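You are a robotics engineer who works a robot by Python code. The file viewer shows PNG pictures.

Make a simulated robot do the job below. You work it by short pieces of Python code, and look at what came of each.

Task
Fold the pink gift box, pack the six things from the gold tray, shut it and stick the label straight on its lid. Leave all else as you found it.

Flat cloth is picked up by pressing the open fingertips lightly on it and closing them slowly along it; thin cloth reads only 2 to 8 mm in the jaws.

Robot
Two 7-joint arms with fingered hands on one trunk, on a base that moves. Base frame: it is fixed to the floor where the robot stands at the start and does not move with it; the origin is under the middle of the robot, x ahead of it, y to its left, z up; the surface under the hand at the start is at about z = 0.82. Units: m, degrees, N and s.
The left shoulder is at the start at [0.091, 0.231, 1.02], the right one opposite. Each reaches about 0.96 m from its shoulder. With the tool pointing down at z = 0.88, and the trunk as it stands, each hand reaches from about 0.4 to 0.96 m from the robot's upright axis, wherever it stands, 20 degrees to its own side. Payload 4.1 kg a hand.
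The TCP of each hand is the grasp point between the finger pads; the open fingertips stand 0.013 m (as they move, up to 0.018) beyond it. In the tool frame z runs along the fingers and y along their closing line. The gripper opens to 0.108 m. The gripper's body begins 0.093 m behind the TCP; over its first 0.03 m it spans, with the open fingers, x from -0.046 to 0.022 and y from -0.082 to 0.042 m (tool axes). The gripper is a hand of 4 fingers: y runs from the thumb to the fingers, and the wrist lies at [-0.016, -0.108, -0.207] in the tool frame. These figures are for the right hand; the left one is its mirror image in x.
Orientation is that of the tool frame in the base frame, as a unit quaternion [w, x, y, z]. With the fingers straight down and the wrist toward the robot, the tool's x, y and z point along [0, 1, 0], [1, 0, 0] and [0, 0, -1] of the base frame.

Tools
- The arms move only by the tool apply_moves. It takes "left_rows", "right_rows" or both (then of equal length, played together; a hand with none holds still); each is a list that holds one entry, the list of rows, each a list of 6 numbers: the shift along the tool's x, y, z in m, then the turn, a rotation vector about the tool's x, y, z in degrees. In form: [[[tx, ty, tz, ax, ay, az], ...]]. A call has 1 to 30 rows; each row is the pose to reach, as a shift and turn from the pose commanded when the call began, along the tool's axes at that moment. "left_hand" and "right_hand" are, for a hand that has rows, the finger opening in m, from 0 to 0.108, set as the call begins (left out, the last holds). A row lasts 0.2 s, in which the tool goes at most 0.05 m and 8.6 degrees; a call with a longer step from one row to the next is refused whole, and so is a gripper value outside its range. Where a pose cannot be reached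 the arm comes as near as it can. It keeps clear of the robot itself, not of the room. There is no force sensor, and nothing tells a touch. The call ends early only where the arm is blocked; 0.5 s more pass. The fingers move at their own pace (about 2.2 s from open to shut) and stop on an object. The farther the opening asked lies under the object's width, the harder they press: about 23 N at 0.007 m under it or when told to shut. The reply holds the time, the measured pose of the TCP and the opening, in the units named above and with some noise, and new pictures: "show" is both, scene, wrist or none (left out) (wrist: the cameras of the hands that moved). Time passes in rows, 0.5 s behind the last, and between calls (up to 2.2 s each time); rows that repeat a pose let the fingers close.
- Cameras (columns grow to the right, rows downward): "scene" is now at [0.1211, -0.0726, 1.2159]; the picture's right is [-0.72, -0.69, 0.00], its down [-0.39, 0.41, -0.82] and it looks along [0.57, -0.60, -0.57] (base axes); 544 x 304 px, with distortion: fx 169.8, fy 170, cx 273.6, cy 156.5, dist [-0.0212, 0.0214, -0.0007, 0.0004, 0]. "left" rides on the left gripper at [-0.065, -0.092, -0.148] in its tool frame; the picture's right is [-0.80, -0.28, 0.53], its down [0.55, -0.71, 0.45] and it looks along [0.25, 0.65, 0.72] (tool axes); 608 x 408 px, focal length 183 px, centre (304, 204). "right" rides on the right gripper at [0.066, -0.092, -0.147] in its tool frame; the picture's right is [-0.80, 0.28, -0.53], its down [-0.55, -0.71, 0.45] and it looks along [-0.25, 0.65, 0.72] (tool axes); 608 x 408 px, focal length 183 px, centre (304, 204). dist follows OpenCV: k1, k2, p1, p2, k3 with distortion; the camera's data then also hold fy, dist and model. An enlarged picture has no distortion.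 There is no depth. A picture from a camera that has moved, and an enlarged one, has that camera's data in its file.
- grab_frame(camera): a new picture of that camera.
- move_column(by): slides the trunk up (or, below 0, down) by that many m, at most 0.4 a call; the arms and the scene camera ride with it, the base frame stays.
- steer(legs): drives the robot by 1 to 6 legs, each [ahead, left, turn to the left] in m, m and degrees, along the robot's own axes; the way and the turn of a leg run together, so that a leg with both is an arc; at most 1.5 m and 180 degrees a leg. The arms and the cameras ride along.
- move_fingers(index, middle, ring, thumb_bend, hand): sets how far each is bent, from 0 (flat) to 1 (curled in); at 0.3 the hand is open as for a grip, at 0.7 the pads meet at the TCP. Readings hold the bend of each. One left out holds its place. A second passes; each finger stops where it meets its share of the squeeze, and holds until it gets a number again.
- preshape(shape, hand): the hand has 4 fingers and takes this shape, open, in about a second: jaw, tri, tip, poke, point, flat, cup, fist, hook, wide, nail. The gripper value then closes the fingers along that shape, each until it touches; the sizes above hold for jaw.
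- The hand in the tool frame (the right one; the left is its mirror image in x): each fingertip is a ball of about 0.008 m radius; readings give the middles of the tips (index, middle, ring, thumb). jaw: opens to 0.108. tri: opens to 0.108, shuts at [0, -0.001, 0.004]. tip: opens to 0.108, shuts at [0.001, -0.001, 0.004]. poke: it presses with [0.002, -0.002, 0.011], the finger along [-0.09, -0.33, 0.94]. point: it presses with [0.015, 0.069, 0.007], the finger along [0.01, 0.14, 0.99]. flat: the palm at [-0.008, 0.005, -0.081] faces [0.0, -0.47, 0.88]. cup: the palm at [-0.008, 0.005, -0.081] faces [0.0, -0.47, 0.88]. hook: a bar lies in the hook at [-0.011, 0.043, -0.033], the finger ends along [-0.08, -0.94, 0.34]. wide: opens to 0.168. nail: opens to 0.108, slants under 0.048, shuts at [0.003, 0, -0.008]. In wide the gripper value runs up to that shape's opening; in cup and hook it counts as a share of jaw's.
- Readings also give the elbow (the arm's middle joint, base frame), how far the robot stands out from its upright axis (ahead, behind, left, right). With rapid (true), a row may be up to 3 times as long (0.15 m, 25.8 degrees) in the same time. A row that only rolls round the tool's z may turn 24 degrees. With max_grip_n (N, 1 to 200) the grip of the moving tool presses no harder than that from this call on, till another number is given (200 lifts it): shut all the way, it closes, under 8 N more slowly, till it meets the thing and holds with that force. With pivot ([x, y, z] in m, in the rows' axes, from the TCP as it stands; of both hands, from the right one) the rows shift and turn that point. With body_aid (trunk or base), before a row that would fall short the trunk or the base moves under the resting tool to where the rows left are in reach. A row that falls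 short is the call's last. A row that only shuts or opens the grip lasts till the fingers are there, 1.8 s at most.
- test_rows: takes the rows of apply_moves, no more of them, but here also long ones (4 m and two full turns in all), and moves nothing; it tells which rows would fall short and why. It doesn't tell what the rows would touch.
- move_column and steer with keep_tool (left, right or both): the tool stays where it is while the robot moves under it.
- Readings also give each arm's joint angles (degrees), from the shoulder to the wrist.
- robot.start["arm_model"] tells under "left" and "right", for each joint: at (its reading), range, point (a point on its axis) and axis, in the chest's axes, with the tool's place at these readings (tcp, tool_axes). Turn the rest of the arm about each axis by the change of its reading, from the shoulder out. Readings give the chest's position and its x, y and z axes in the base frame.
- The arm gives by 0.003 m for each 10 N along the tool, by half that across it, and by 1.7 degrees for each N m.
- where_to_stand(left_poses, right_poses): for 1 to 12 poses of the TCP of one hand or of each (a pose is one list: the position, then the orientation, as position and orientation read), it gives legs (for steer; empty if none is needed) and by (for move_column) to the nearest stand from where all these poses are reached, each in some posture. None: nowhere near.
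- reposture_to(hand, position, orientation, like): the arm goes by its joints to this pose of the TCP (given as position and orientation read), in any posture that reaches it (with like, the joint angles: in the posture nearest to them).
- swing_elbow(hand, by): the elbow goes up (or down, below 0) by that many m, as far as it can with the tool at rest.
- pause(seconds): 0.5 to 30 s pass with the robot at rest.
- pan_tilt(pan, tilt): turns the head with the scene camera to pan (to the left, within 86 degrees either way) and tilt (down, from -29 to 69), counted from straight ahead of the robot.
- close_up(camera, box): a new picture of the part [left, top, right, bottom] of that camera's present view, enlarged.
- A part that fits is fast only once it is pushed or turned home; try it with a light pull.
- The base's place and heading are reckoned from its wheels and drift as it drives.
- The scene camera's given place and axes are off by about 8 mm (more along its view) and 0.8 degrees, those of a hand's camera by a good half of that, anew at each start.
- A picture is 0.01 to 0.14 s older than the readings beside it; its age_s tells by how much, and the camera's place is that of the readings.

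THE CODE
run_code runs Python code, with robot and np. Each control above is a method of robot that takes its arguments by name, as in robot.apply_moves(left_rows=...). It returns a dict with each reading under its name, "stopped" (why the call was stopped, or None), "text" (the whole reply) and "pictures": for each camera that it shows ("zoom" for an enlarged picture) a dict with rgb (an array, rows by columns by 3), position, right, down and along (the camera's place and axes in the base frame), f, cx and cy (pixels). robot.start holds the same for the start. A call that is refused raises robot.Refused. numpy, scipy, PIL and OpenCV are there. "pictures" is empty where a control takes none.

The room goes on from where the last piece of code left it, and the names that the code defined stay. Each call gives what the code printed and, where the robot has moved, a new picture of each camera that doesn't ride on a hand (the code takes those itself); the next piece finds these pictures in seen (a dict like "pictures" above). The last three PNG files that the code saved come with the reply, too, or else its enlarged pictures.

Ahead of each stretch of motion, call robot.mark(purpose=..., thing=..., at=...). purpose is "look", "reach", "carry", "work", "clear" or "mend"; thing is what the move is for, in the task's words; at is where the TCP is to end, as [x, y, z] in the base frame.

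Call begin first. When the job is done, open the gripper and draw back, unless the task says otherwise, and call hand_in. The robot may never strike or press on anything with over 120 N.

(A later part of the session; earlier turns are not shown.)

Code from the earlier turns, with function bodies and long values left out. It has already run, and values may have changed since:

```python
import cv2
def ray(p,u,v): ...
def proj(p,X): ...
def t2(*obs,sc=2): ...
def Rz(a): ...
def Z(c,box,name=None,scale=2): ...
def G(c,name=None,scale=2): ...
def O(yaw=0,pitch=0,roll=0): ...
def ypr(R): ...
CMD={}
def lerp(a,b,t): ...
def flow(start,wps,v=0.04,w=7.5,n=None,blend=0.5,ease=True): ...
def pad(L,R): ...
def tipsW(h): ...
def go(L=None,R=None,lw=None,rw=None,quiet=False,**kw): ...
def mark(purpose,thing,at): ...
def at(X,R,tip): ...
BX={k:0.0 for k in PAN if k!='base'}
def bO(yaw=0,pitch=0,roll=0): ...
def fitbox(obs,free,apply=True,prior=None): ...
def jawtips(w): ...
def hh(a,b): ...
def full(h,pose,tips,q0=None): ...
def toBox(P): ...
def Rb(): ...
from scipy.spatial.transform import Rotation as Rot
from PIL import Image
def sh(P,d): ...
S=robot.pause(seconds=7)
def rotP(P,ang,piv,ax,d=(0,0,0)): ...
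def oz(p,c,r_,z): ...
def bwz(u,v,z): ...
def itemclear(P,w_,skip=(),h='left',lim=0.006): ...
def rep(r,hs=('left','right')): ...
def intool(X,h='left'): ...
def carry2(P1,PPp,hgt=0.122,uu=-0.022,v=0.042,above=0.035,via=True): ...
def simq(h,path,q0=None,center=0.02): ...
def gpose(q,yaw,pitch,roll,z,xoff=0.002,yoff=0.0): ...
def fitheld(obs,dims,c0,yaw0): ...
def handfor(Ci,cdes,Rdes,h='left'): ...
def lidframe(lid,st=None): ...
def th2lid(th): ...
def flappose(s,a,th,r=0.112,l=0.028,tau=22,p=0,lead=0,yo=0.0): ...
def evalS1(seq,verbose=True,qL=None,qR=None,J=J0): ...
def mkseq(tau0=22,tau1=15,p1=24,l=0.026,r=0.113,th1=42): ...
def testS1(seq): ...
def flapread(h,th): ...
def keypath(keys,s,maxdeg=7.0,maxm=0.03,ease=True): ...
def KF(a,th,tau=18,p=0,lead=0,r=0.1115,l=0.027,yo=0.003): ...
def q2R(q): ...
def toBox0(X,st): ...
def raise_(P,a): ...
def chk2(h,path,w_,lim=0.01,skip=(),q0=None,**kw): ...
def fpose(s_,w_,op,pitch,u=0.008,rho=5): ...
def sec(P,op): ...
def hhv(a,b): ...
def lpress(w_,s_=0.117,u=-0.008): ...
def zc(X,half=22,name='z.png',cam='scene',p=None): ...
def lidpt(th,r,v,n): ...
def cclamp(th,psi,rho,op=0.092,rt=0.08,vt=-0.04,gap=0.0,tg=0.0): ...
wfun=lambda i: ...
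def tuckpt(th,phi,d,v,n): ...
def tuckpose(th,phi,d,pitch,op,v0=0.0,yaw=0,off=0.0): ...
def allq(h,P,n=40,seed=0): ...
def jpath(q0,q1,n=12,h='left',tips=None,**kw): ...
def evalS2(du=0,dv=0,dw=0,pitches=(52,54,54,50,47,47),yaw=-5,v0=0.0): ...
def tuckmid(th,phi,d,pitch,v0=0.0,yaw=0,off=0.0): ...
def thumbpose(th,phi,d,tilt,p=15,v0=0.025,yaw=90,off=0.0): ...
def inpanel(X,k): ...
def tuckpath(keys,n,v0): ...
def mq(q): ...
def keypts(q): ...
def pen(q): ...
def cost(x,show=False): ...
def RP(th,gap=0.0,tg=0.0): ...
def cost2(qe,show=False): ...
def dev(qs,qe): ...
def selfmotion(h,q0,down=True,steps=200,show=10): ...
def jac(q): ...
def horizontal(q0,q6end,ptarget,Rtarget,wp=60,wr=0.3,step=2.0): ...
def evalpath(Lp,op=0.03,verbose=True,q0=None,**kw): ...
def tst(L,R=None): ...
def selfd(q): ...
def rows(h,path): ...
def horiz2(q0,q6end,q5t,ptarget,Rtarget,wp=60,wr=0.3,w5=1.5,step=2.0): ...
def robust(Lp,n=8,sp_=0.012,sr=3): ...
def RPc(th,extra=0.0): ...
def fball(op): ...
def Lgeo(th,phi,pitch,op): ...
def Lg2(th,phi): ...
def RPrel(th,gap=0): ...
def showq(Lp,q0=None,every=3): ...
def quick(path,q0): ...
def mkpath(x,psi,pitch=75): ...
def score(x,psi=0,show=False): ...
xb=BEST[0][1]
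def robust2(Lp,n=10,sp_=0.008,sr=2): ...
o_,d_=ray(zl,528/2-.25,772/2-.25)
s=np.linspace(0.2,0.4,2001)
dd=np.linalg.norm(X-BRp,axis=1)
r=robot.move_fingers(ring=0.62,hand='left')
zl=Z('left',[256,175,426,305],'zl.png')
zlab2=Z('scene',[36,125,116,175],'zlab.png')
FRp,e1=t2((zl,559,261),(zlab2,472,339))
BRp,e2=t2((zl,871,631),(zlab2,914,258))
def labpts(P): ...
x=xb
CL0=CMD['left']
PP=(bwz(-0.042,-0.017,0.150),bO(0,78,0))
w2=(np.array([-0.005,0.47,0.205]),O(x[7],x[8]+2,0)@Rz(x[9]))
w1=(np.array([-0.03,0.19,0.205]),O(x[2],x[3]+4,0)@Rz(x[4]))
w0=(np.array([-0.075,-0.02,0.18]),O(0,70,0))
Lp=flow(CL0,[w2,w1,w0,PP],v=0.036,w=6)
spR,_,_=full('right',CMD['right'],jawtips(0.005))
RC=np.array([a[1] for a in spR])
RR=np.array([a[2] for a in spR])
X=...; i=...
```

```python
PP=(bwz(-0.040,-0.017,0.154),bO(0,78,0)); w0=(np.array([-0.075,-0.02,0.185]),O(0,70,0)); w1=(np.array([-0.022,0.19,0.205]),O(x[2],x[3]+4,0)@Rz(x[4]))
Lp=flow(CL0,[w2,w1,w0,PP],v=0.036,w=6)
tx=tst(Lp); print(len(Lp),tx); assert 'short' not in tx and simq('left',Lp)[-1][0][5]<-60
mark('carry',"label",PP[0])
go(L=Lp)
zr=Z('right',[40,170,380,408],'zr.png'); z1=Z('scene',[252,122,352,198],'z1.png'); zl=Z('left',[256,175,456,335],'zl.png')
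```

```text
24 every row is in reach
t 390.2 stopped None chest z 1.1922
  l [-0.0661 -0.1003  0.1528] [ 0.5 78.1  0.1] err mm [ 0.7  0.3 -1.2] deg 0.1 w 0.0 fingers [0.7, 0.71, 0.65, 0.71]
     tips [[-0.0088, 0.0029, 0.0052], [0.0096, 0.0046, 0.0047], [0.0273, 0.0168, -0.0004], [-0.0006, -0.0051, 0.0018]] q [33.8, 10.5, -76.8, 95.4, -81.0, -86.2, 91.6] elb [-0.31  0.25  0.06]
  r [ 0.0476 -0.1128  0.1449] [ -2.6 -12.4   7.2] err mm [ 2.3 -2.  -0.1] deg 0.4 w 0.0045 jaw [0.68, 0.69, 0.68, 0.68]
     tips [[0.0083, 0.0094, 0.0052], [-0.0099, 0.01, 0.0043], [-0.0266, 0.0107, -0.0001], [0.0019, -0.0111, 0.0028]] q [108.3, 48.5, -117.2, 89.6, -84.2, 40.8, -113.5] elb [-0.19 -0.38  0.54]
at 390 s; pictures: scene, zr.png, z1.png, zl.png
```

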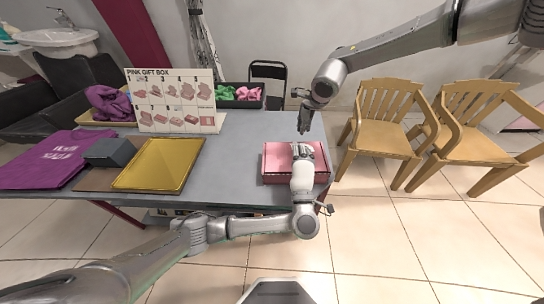

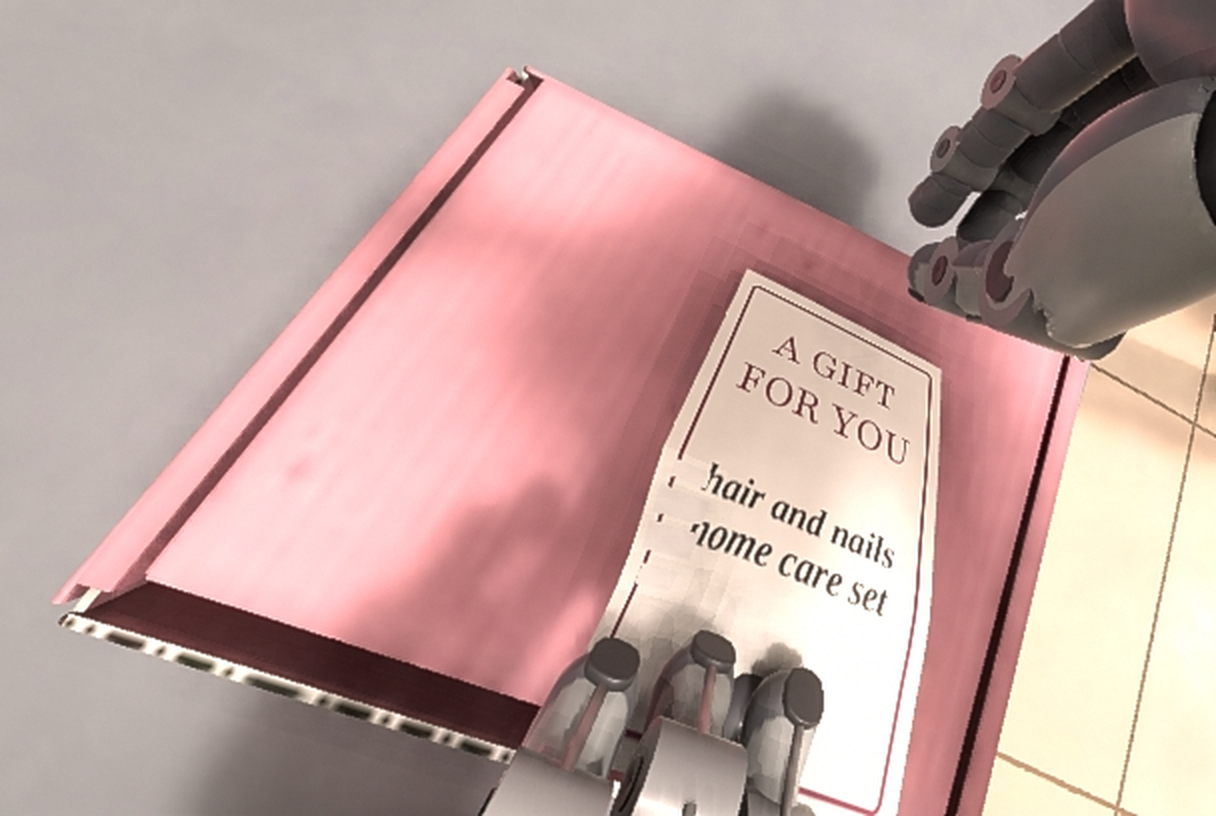

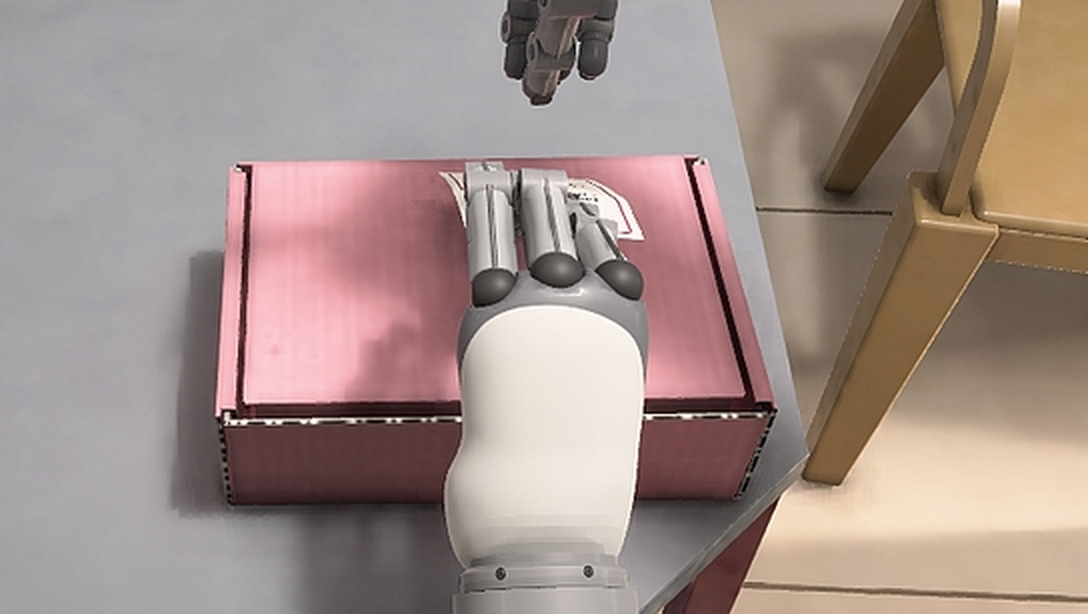

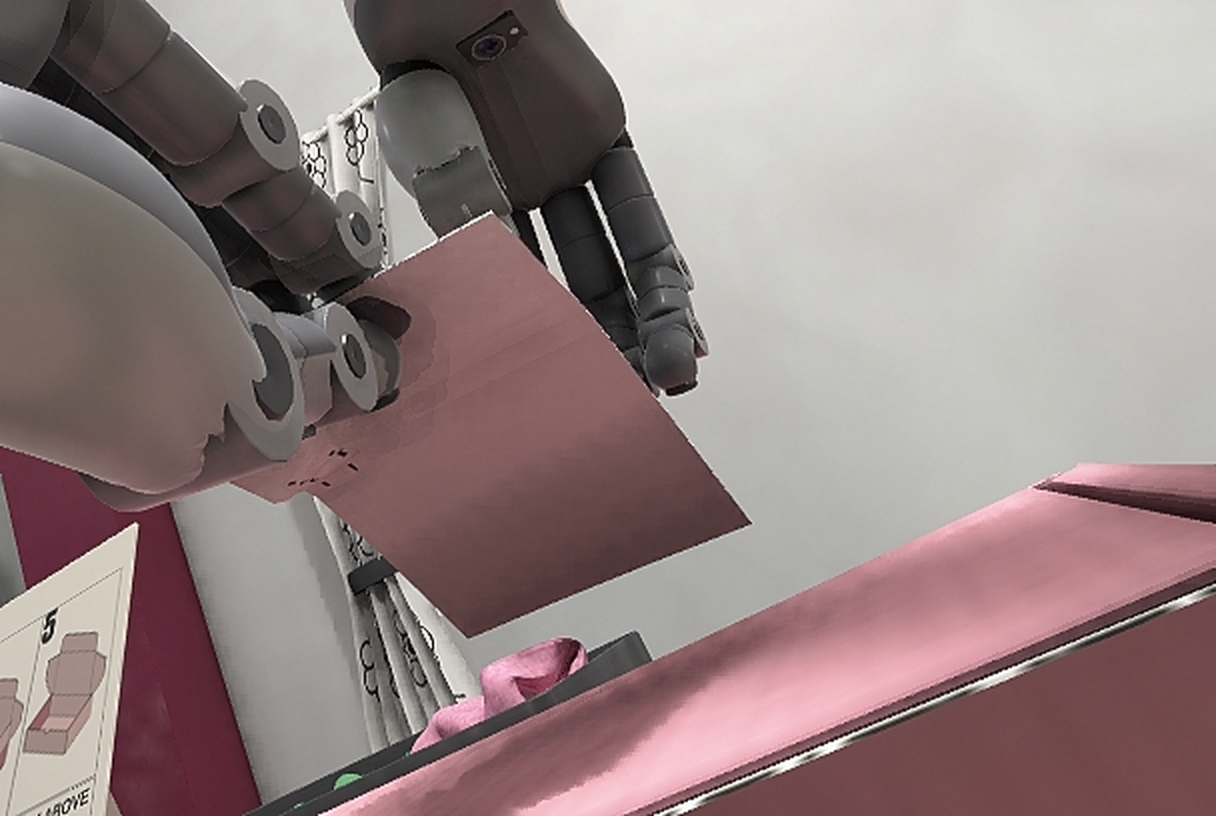

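```python
obs=[(zr,'lid',0.153,0.113,541,79),(zr,'lid',0.153,-0.113,1064,355),(zr,'lid',0.308,0.113,146,582),(zr,'F',-0.1525,0.121,64,621),
(z1,'lid',0.153,0.113,250,163),(z1,'lid',0.153,-0.113,685,158),(z1,'lid',0.308,-0.113,744,398),(z1,'lid',0.308,0.113,244,403),(z1,'F',-0.0795,0.121,231,503),(z1,'F',-0.0795,-0.121,736,498),(zl,'lid',0.153,-0.113,1035,487)]
st=fitbox(obs,['x','y','yaw','lid']); print('theta',180-BX['B']-BX['lid'])
cs={'BL':t2((zr,748,269),(zl,468,637)),'BR':t2((zr,942,368),(zl,751,523)),'FR':t2((z1,644,239),(zl,491,212))}
for k,(X,e) in cs.items(): print(k,np.round(toBox(X),4),e,np.round(intool(X,'left'),4))
for nm,p_,pts_ in (('zr',zr,((541,79),(1064,355),(146,582))),('z1',z1,((250,163),(685,158),(744,398),(244,403)))):
    print(nm,np.round([toBox(oz(p_,a,b,0.0765)) for a,b in pts_],4).tolist())
print('lid corners tri',np.round(toBox(t2((zr,1064,355),(zl,1035,487))[0]),4),np.round(toBox(t2((zr,146,582),(z1,244,403))[0]),4),np.round(toBox(t2((zr,541,79),(z1,250,163))[0]),4))
print('right edge in zr',np.round([toBox(oz(zr,a,b,0.0765)) for a,b in ((1064,355),(947,812))],4).tolist())
```

```text
{'x': np.float64(-0.028), 'y': np.float64(-0.084), 'yaw': np.float64(-0.2), 'lid': np.float64(94.2)} res mm [0.1 5.4 2.8 2.9 3.  1.1 1.4 0.6 2.6 2.1 1.6]
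theta -0.8184759683527574
BL [0.0509 0.0189 0.1005] [0.0015, 0.0015] [ 0.0342 -0.0327  0.0983]
BR [ 0.0501 -0.0567  0.096 ] [0.0007, 0.0007] [-0.0413 -0.0374  0.0976]
FR [-0.0482 -0.0573  0.1555] [0.0004, 0.0004] [-0.0407  0.0004 -0.0109]
zr [[0.0834, 0.1125, 0.0765], [0.0781, -0.1124, 0.0765], [-0.0699, 0.1088, 0.0765]]
z1 [[0.0837, 0.1159, 0.0765], [0.0839, -0.1121, 0.0765], [-0.0722, -0.1112, 0.0765], [-0.0728, 0.1129, 0.0765]]
lid corners tri [ 0.078  -0.1124  0.0772] [-0.071   0.1117  0.073 ] [0.0846 0.1148 0.0746]
right edge in zr [[0.0781, -0.1124, 0.0765], [-0.0626, -0.1129, 0.0765]]
at 390 s; pictures: none, as the robot has not moved
```

```python
mid=(cs['BL'][0]+cs['BR'][0])/2
CL0=CMD['left']; tgt=bwz(0.0615,-0.019,0.0795)
P1=rotP(CL0,-3.0,mid,CL0[1][:,2],d=tgt-mid); P1=rotP(P1,0.3,tgt,np.array([0,0,1.]))
print(np.round(toBox(P1[0]),4),ypr(P1[1]))
Lp=[lerp(CL0,P1,t) for t in (0.12,0.36,0.62,0.83,0.96,1.0)]
sps=chk2('left',Lp[-1:],0.0,lim=0.04)
tx=tst(Lp); assert 'short' not in tx
mark('carry',"label",P1[0])
go(L=Lp)
zr=Z('right',[40,170,380,408],'zr.png'); z1=Z('scene',[252,122,352,198],'z1.png'); zl=Z('left',[256,175,456,335],'zl.png')
```

```text
[-0.0278 -0.0154  0.135 ] [ 1.3 78.  -2.9]
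   l 0 [-0.028 -0.015  0.135] F~tb3(in)30 lid~tb3(out)33 tuck~tb3(out)33 
  q end [ 33.  10. -77.  90. -82. -87.  98.]
t 391.7 stopped None chest z 1.1921
  l [-0.0557 -0.0996  0.135 ] [ 1.1 77.8 -2.6] err mm [ 0.2 -0.3 -0. ] deg 0.5 w 0.0 fingers [0.7, 0.71, 0.65, 0.71]
     tips [[-0.0088, 0.0029, 0.0052], [0.0096, 0.0046, 0.0047], [0.0273, 0.0168, -0.0004], [-0.0006, -0.0051, 0.0018]] q [33.1, 9.8, -76.2, 91.1, -81.8, -86.6, 97.3] elb [-0.32  0.24  0.06]
  r [ 0.0476 -0.1128  0.1449] [ -2.6 -12.4   7.2] err mm [ 2.3 -2.  -0.1] deg 0.4 w 0.0045 jaw [0.68, 0.69, 0.68, 0.68]
     tips [[0.0083, 0.0094, 0.0052], [-0.0099, 0.01, 0.0043], [-0.0266, 0.0107, -0.0001], [0.0019, -0.0111, 0.0028]] q [108.3, 48.5, -117.2, 89.6, -84.2, 40.8, -113.5] elb [-0.19 -0.38  0.54]
at 392 s; pictures: scene, zr.png, z1.png, zl.png
```

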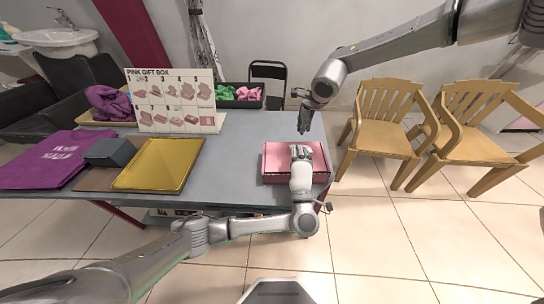

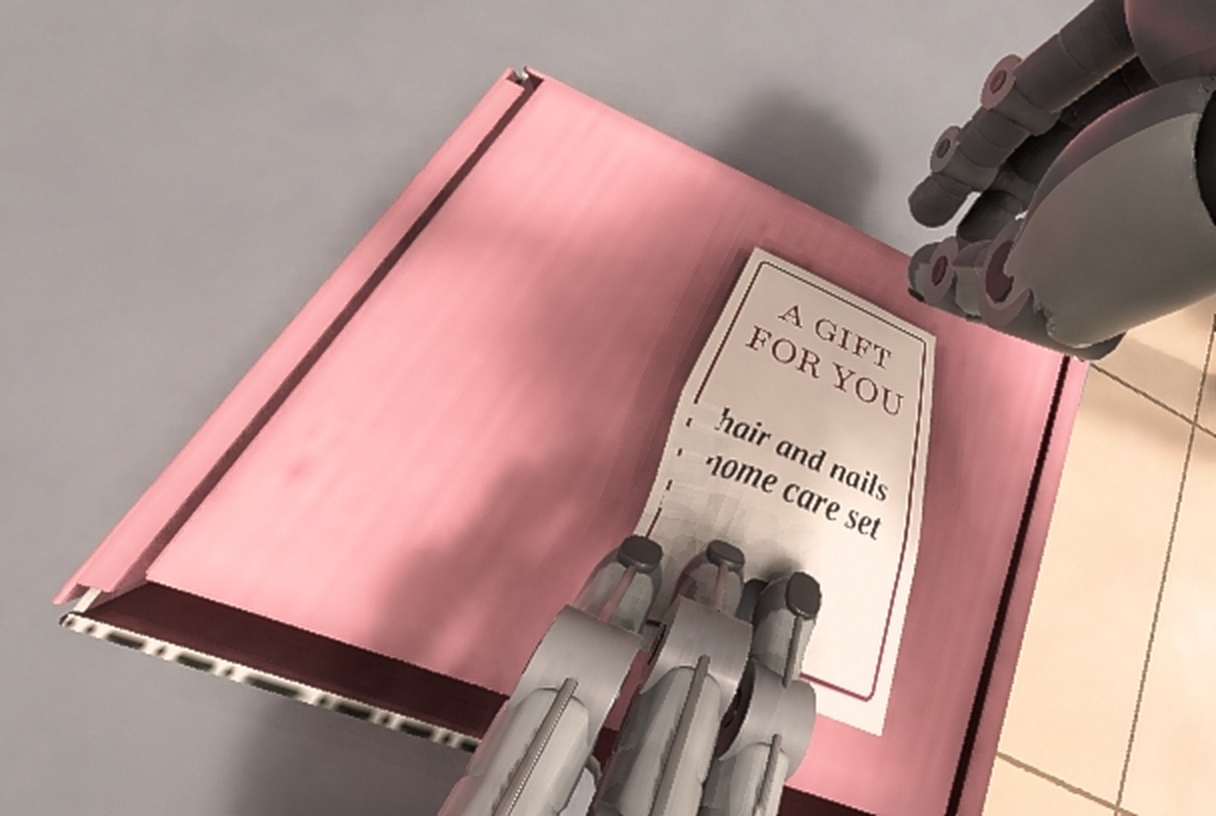

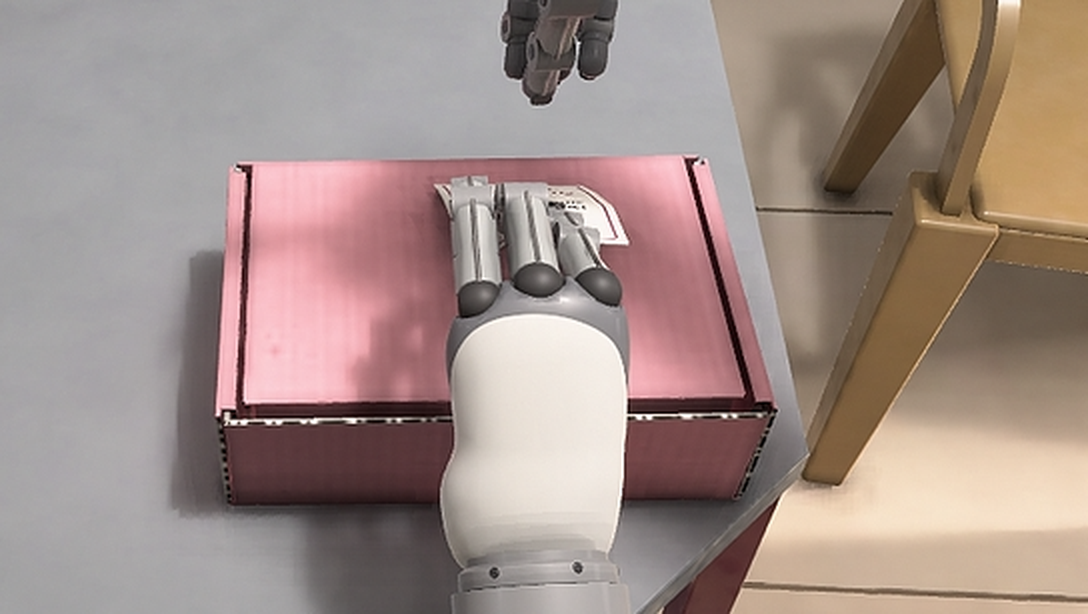

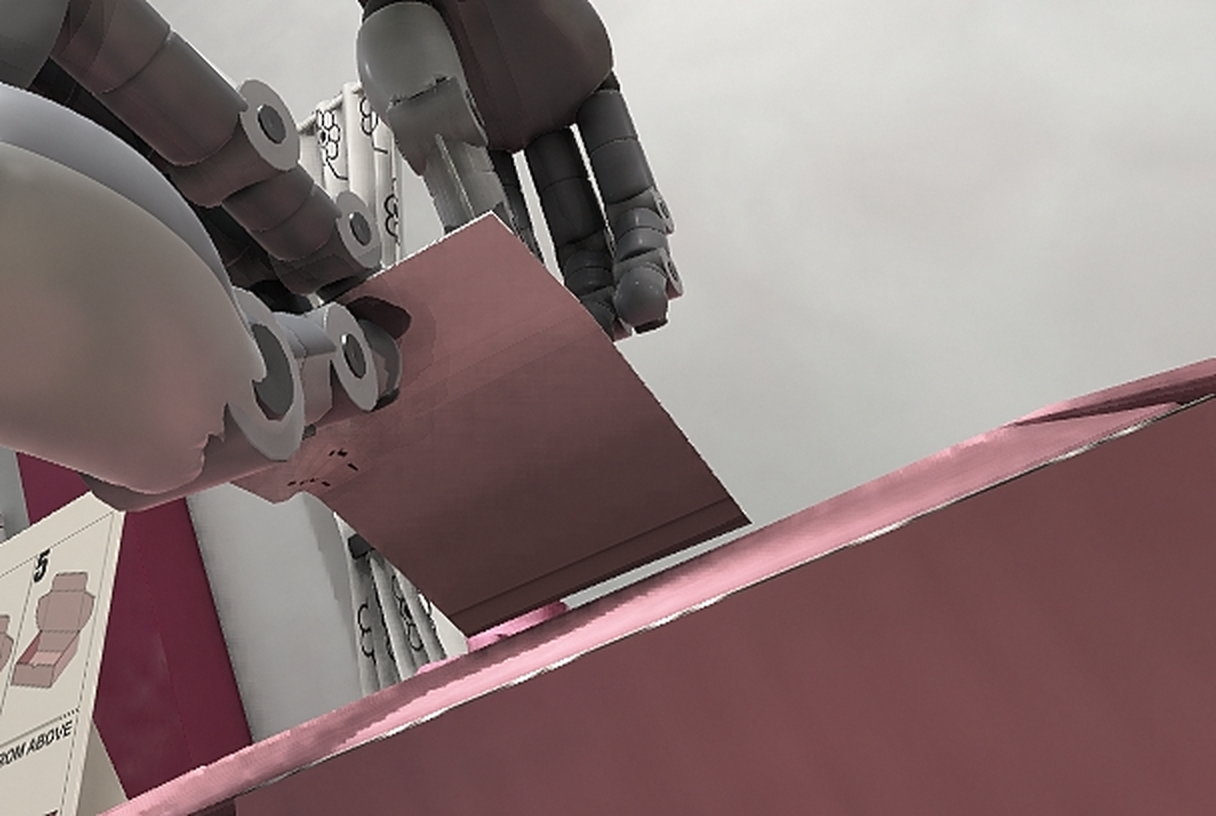

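```python
cs={'BL':t2((zr,756,247),(zl,468,637)),'BR':t2((zr,935,337),(zl,751,523)),'FR':t2((zr,882,735),(zl,491,212))}
for k,(X,e) in cs.items(): print(k,np.round(toBox(X),4),e,np.round(intool(X,'left'),4))
print('lid height from left cam',np.round(toBox(t2((zr,1064,355),(zl,1010,425))[0]),4))
def rectify(p,name,w_=0.0765,sc=4000,grid=True):
    vs=np.arange(0.14,-0.14,-1/sc); us=np.arange(0.1,-0.1,-1/sc); V,U=np.meshgrid(vs,us)
    X=bwz(0,0,w_)+np.c_[U.ravel(),V.ravel(),0*U.ravel()]@Rb().T
    uv=proj(p,X).astype(np.float32).reshape(U.shape+(2,)); im=cv2.remap(np.ascontiguousarray(p['rgb']),uv[...,0],uv[...,1],cv2.INTER_CUBIC)
    if grid:
        for u_,v_ in [(0.062,0.019),(0.062,-0.057),(-0.054,0.019),(-0.054,-0.057)]: cv2.drawMarker(im,(int((0.14-v_)*sc),int((0.1-u_)*sc)),(0,160,0),0,14,1)
    Image.fromarray(im).save(name); return im
im=rectify(zr,'rect.png')
```

```text
BL [0.0621 0.0198 0.0799] [0.0018, 0.0018] [ 0.0359 -0.0332  0.0998]
BR [ 0.0617 -0.056   0.0788] [0.001, 0.001] [-0.0398 -0.038   0.0987]
FR [-0.0327 -0.0551  0.14  ] [0.0012, 0.0012] [-0.0394  0.0019 -0.0065]
lid height from left cam [ 0.0783 -0.1136  0.0759]
at 392 s; pictures: rect.png
```

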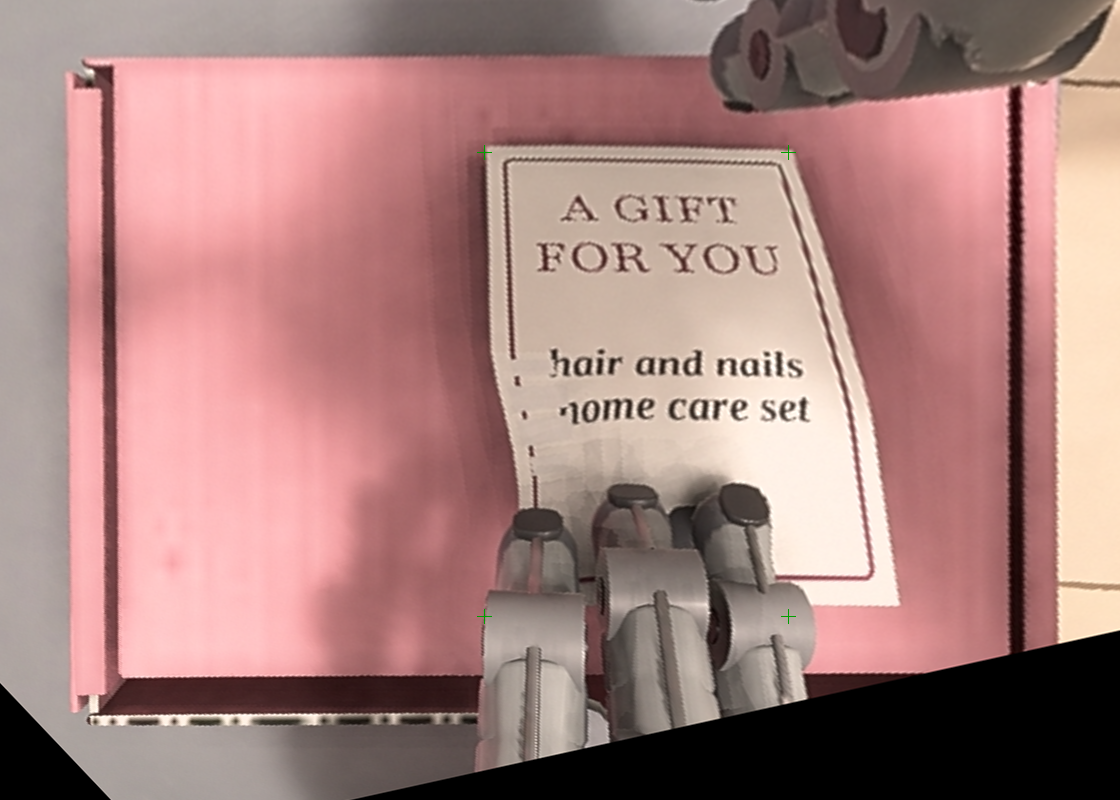

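```python
CL0=CMD['left']; mid=(cs['BL'][0]+cs['BR'][0])/2
Pa=rotP(CL0,0.5,mid,np.array([0,0,1.]),d=Rb()@np.array([0,-0.001,-0.0035]))
ta=toBox(Pa[0]); yw=ypr(Pa[1])
def Llay(w_,pitch):
    h=w_-0.0775; u_=0.062-(np.sqrt(0.1053**2-h**2)-0.0012*(ta[2]-w_)/0.021)
    return u_,w_
u0,_=Llay(ta[2],78); print(np.round(ta,4),yw,u0)
Lp=[lerp(CL0,Pa,0.5),Pa]
for t in (0.15,0.4,0.65,0.87,1.0):
    w_=ta[2]+(0.110-ta[2])*t; u_,_=Llay(w_,0); u_+=(ta[0]-u0)*(1-t)
    Rt=Rot.from_rotvec(np.radians(7*t)*(Rb()@np.array([0,1.,0]))).as_matrix()@Pa[1]
    Lp.append((bwz(u_,ta[1],w_),Rt))
print(np.round([toBox(P[0]) for P in Lp],4),ypr(Lp[-1][1]))
sL=chk2('left',Lp[-1:],0.012,lim=0.02)
JR=np.array(S['right_fingertips'])
def Rpress(u_,v_,w_,pitch=-16,yaw=-3,roll=6.5): return at(bwz(u_,v_,w_+0.008),bO(yaw,pitch,roll),JR[1])
RH=Rpress(0.051,-0.019,0.0765+0.014)
print(np.round([toBox(RH[0]+RH[1]@j) for j in JR],4))
Rp=flow(CMD['right'],[RH],v=0.012,w=3,n=len(Lp)); print(len(Rp))
sR=chk2('right',Rp[-1:],0.005,lim=0.02); print(hh(sL[-1],sR[-1]))
tx=tst(*pad(Lp,Rp)); print(tx); assert 'short' not in tx and hhv(sL[-1],sR[-1])>0.015
mark('carry',"label",Lp[-1][0])
go(L=Lp,R=Rp)
zr=Z('right',[0,130,400,408],'zr.png'); z1=Z('scene',[252,122,352,198],'z1.png'); zl=Z('left',[256,175,456,335],'zl.png'); im=rectify(zr,'rect.png')
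```

```text
[-0.0279 -0.0172  0.1315] [ 1.8 78.  -2.9] -0.028374101458020815
[[-0.0279 -0.0163  0.1333]
 [-0.0279 -0.0172  0.1315]
 [-0.0296 -0.0172  0.1283]
 [-0.0322 -0.0172  0.1229]
 [-0.0344 -0.0172  0.1175]
 [-0.0361 -0.0172  0.1128]
 [-0.0369 -0.0172  0.11  ]] [ 2.2 71.  -2.7]
   l 0 [-0.037 -0.017  0.11 ] F~t0(in)8 lid~t1(out)7 tuck~t1(in)9 
  q end [ 30.   8. -76.  92. -78. -87.  95.]
[[ 0.0511 -0.0008  0.0999]
 [ 0.051  -0.019   0.0985]
 [ 0.052  -0.0361  0.1006]
 [ 0.0317 -0.0071  0.107 ]]
7
   r 0 [ 0.043 -0.01   0.106] lid~m8(out)14 
  q end [ 107.   45. -118.   92.  -85.   41. -108.]
m8/t1 40
every row is in reach
t 394.1 stopped None chest z 1.1919
  l [-0.0643 -0.101   0.1099] [ 2.  70.9 -2.6] err mm [ 0.7  0.  -0.1] deg 0.2 w 0.0 fingers [0.7, 0.71, 0.65, 0.71]
     tips [[-0.0088, 0.0029, 0.0052], [0.0096, 0.0046, 0.0047], [0.0273, 0.0168, -0.0004], [-0.0006, -0.0051, 0.0018]] q [30.2, 8.3, -75.7, 92.5, -77.8, -86.2, 94.3] elb [-0.33  0.23  0.04]
  r [ 0.0171 -0.0933  0.1046] [ -3.  -16.    6.7] err mm [ 2.1  0.4 -1.9] deg 0.2 w 0.0045 jaw [0.68, 0.69, 0.68, 0.68]
     tips [[0.0083, 0.0094, 0.0052], [-0.0099, 0.01, 0.0043], [-0.0266, 0.0107, -0.0001], [0.0019, -0.0111, 0.0028]] q [107.1, 44.9, -118.8, 91.5, -84.8, 40.0, -108.8] elb [-0.18 -0.36  0.53]
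at 394 s; pictures: scene, z1.png, zl.png, rect.png
```

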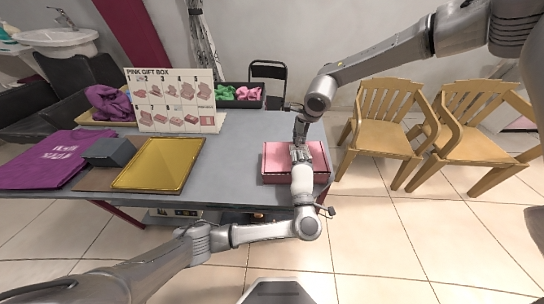

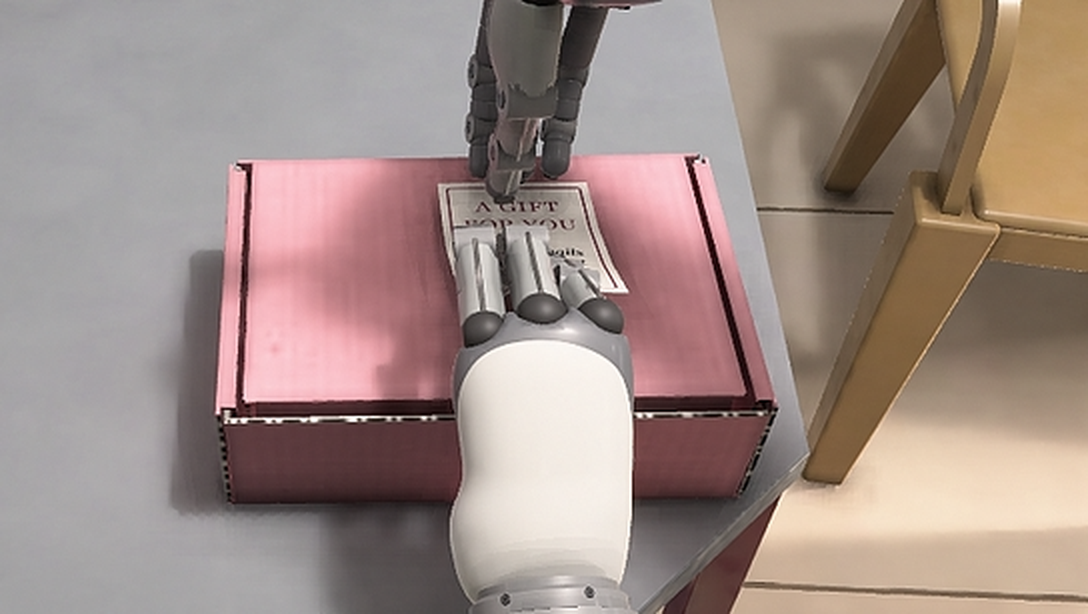

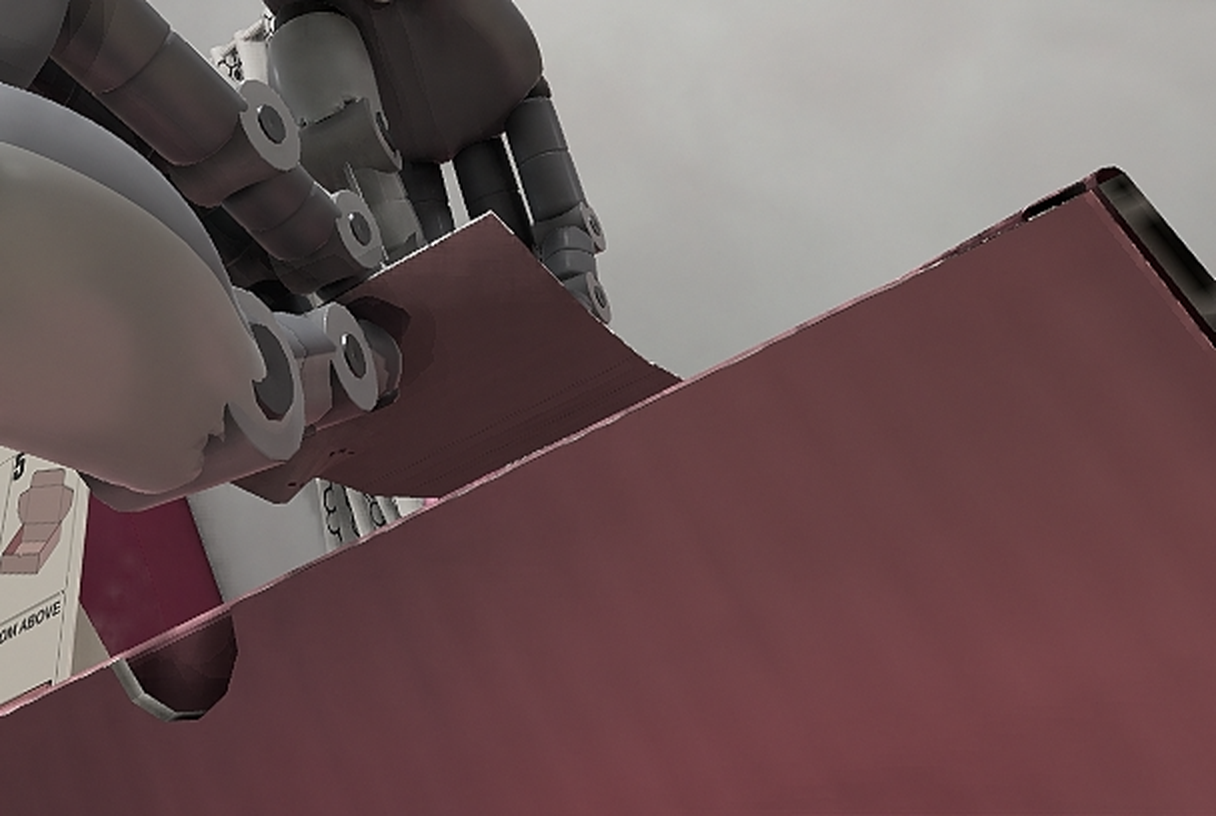

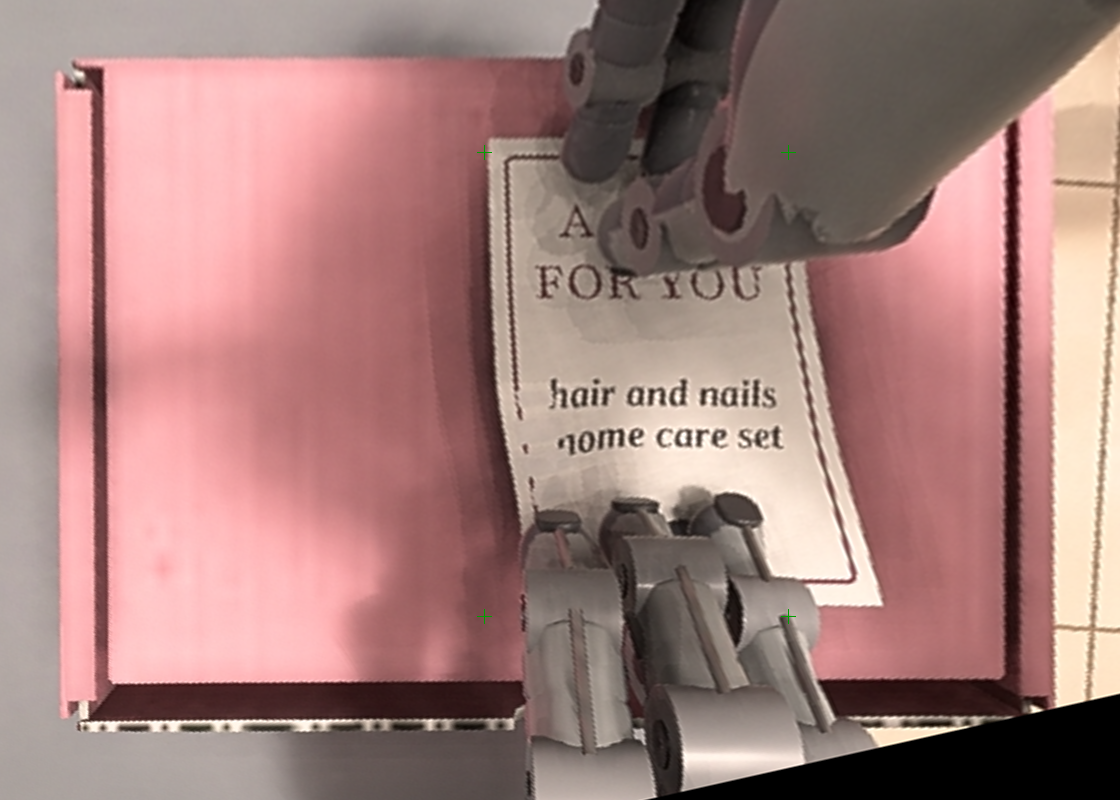

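```python
CL0=CMD['left']; P1=sh(CL0,Rb()@np.array([-0.002,0.001,0]))
CR0=CMD['right']; RPR=sh(CR0,Rb()@np.array([-0.003,-0.001,-0.0165]))
Lp=[lerp(CL0,P1,0.6),P1]; Rp=[lerp(CR0,RPR,t) for t in (0.1,0.3,0.55,0.75,0.9,1.0)]
Rp=[(RPR[0]*[1,1,0]+P[0]*[0,0,1],P[1]) if i>0 else P for i,P in enumerate(Rp)]
mark('work',"label",RPR[0])
go(L=Lp,R=Rp)
print(np.round([toBox(x) for x in tipsW('right')],4))
zr=Z('right',[0,130,400,408],'zr.png'); z1=Z('scene',[282,132,332,170],'z1.png'); im=rectify(zr,'rect.png')
```

```text
t 395.8 stopped None chest z 1.192
  l [-0.0666 -0.0989  0.1091] [ 2.  71.  -2.7] err mm [ 0.4  1.2 -0.9] deg 0.2 w 0.0 fingers [0.7, 0.71, 0.65, 0.71]
     tips [[-0.0088, 0.0029, 0.0052], [0.0096, 0.0046, 0.0047], [0.0273, 0.0168, -0.0004], [-0.0006, -0.0051, 0.0018]] q [29.9, 8.4, -75.9, 92.8, -78.1, -86.3, 94.2] elb [-0.34  0.24  0.04]
  r [ 0.0147 -0.0941  0.0921] [ -3.  -15.9   6.8] err mm [2.7 0.6 2.1] deg 0.3 w 0.0046 jaw [0.69, 0.7, 0.68, 0.68]
     tips [[0.0085, 0.0084, 0.0037], [-0.0104, 0.009, 0.003], [-0.0266, 0.0107, -0.0001], [0.0019, -0.0111, 0.0028]] q [106.1, 44.2, -119.4, 91.6, -86.7, 38.8, -107.0] elb [-0.17 -0.36  0.52]
[[ 0.0502 -0.0012  0.0873]
 [ 0.0501 -0.02    0.0856]
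 [ 0.0517 -0.0365  0.0862]
 [ 0.0314 -0.0075  0.0927]]
at 396 s; pictures: scene, zr.png, z1.png, rect.png
```

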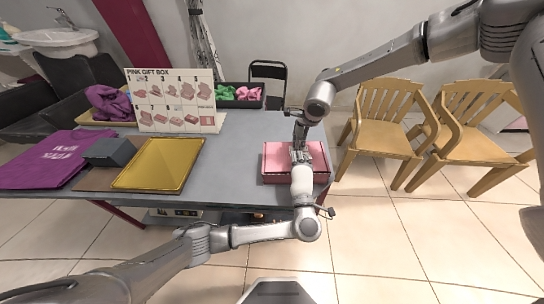

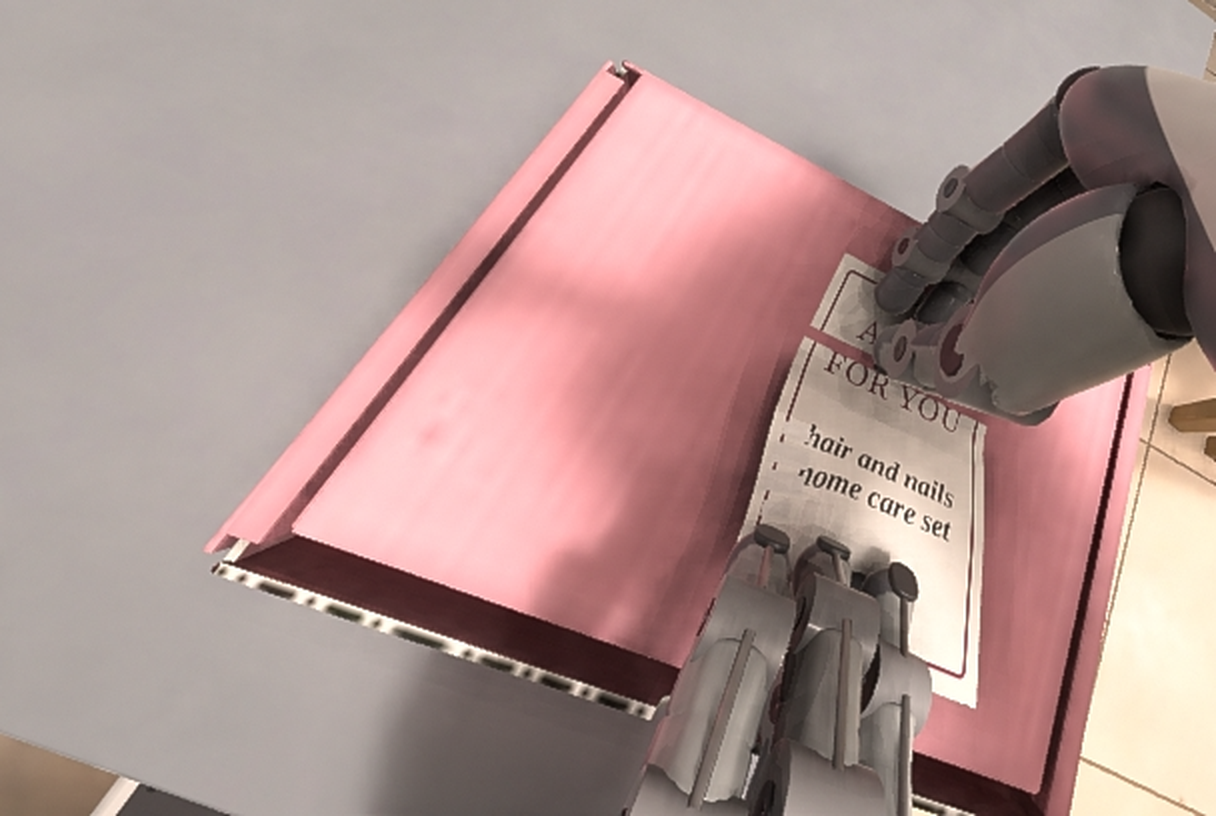

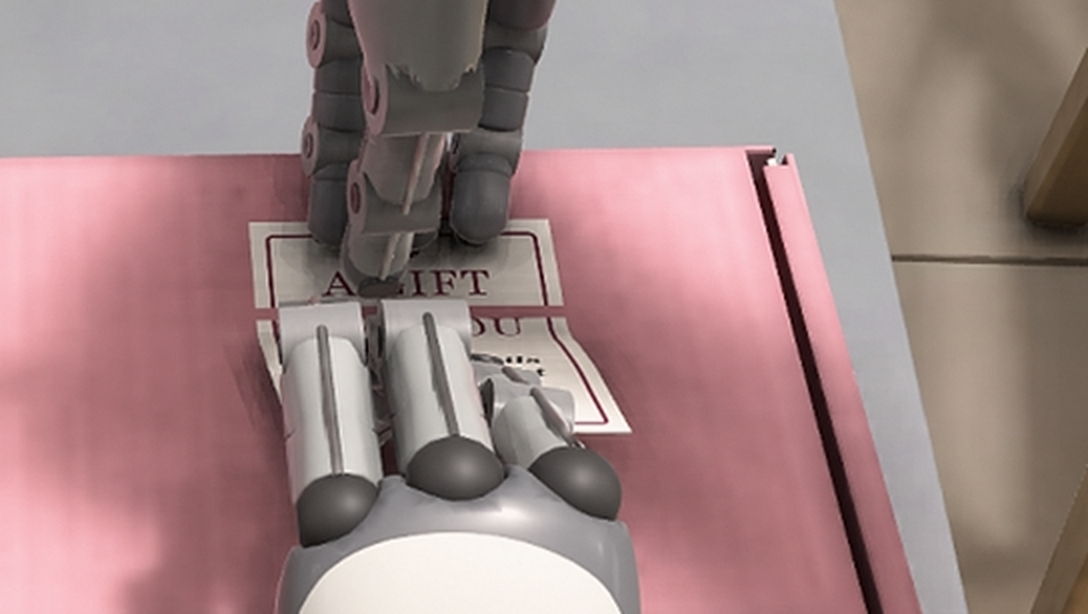

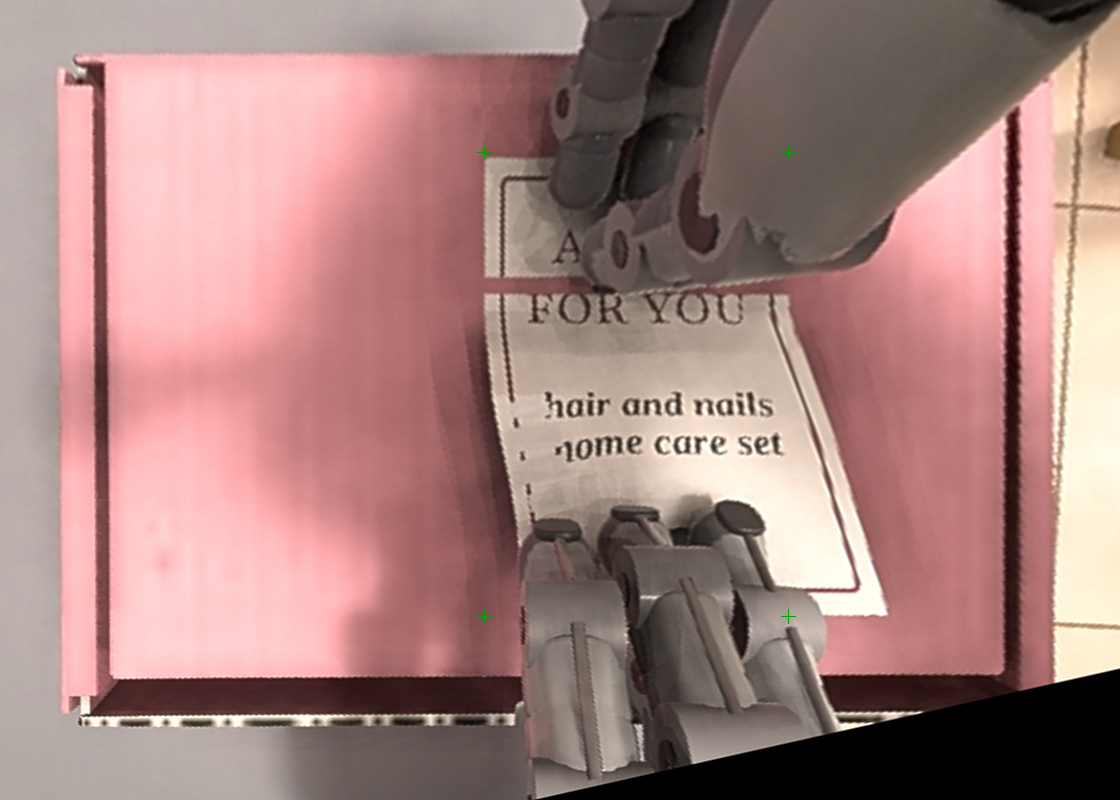

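```python
ps=Z('scene',[232,102,372,208],'a.png')
pr=G('right','b.png')
pl=G('left','c.png')
print(np.round([toBox(x) for x in tipsW('left')],4))
print(np.round([toBox(x) for x in tipsW('right')],4))
print({k:S[k] for k in S if 'left' in k})
```

```text
[[-0.0324 -0.0236  0.1106]
 [-0.033  -0.0051  0.1115]
 [-0.0345  0.0131  0.1238]
 [-0.0385 -0.0159  0.1037]]
[[ 0.0502 -0.0012  0.0873]
 [ 0.0501 -0.02    0.0856]
 [ 0.0517 -0.0365  0.0862]
 [ 0.0314 -0.0075  0.0927]]
{'left_position': [0.466, -0.6689, 0.9291], 'left_orientation': [0.448, 0.602, 0.548, 0.369], 'left_grip_width': 0.0, 'left_shape': 'fingers', 'left_bend': [0.7, 0.71, 0.65, 0.71], 'left_fingertips': [[-0.0088, 0.0029, 0.0052], [0.0096, 0.0046, 0.0047], [0.0273, 0.0168, -0.0004], [-0.0006, -0.0051, 0.0018]], 'left_joint angles': [29.9, 8.4, -75.9, 92.8, -78.1, -86.3, 94.2], 'left_elbow': [0.2529, -0.2932, 0.8609], "left joints allow a turn about the tool's z of": [240.0, -40.0], 'trunk travel left (down, up)': [-0.698, 0.242]}
at 396 s; pictures: a.png, b.png, c.png
```

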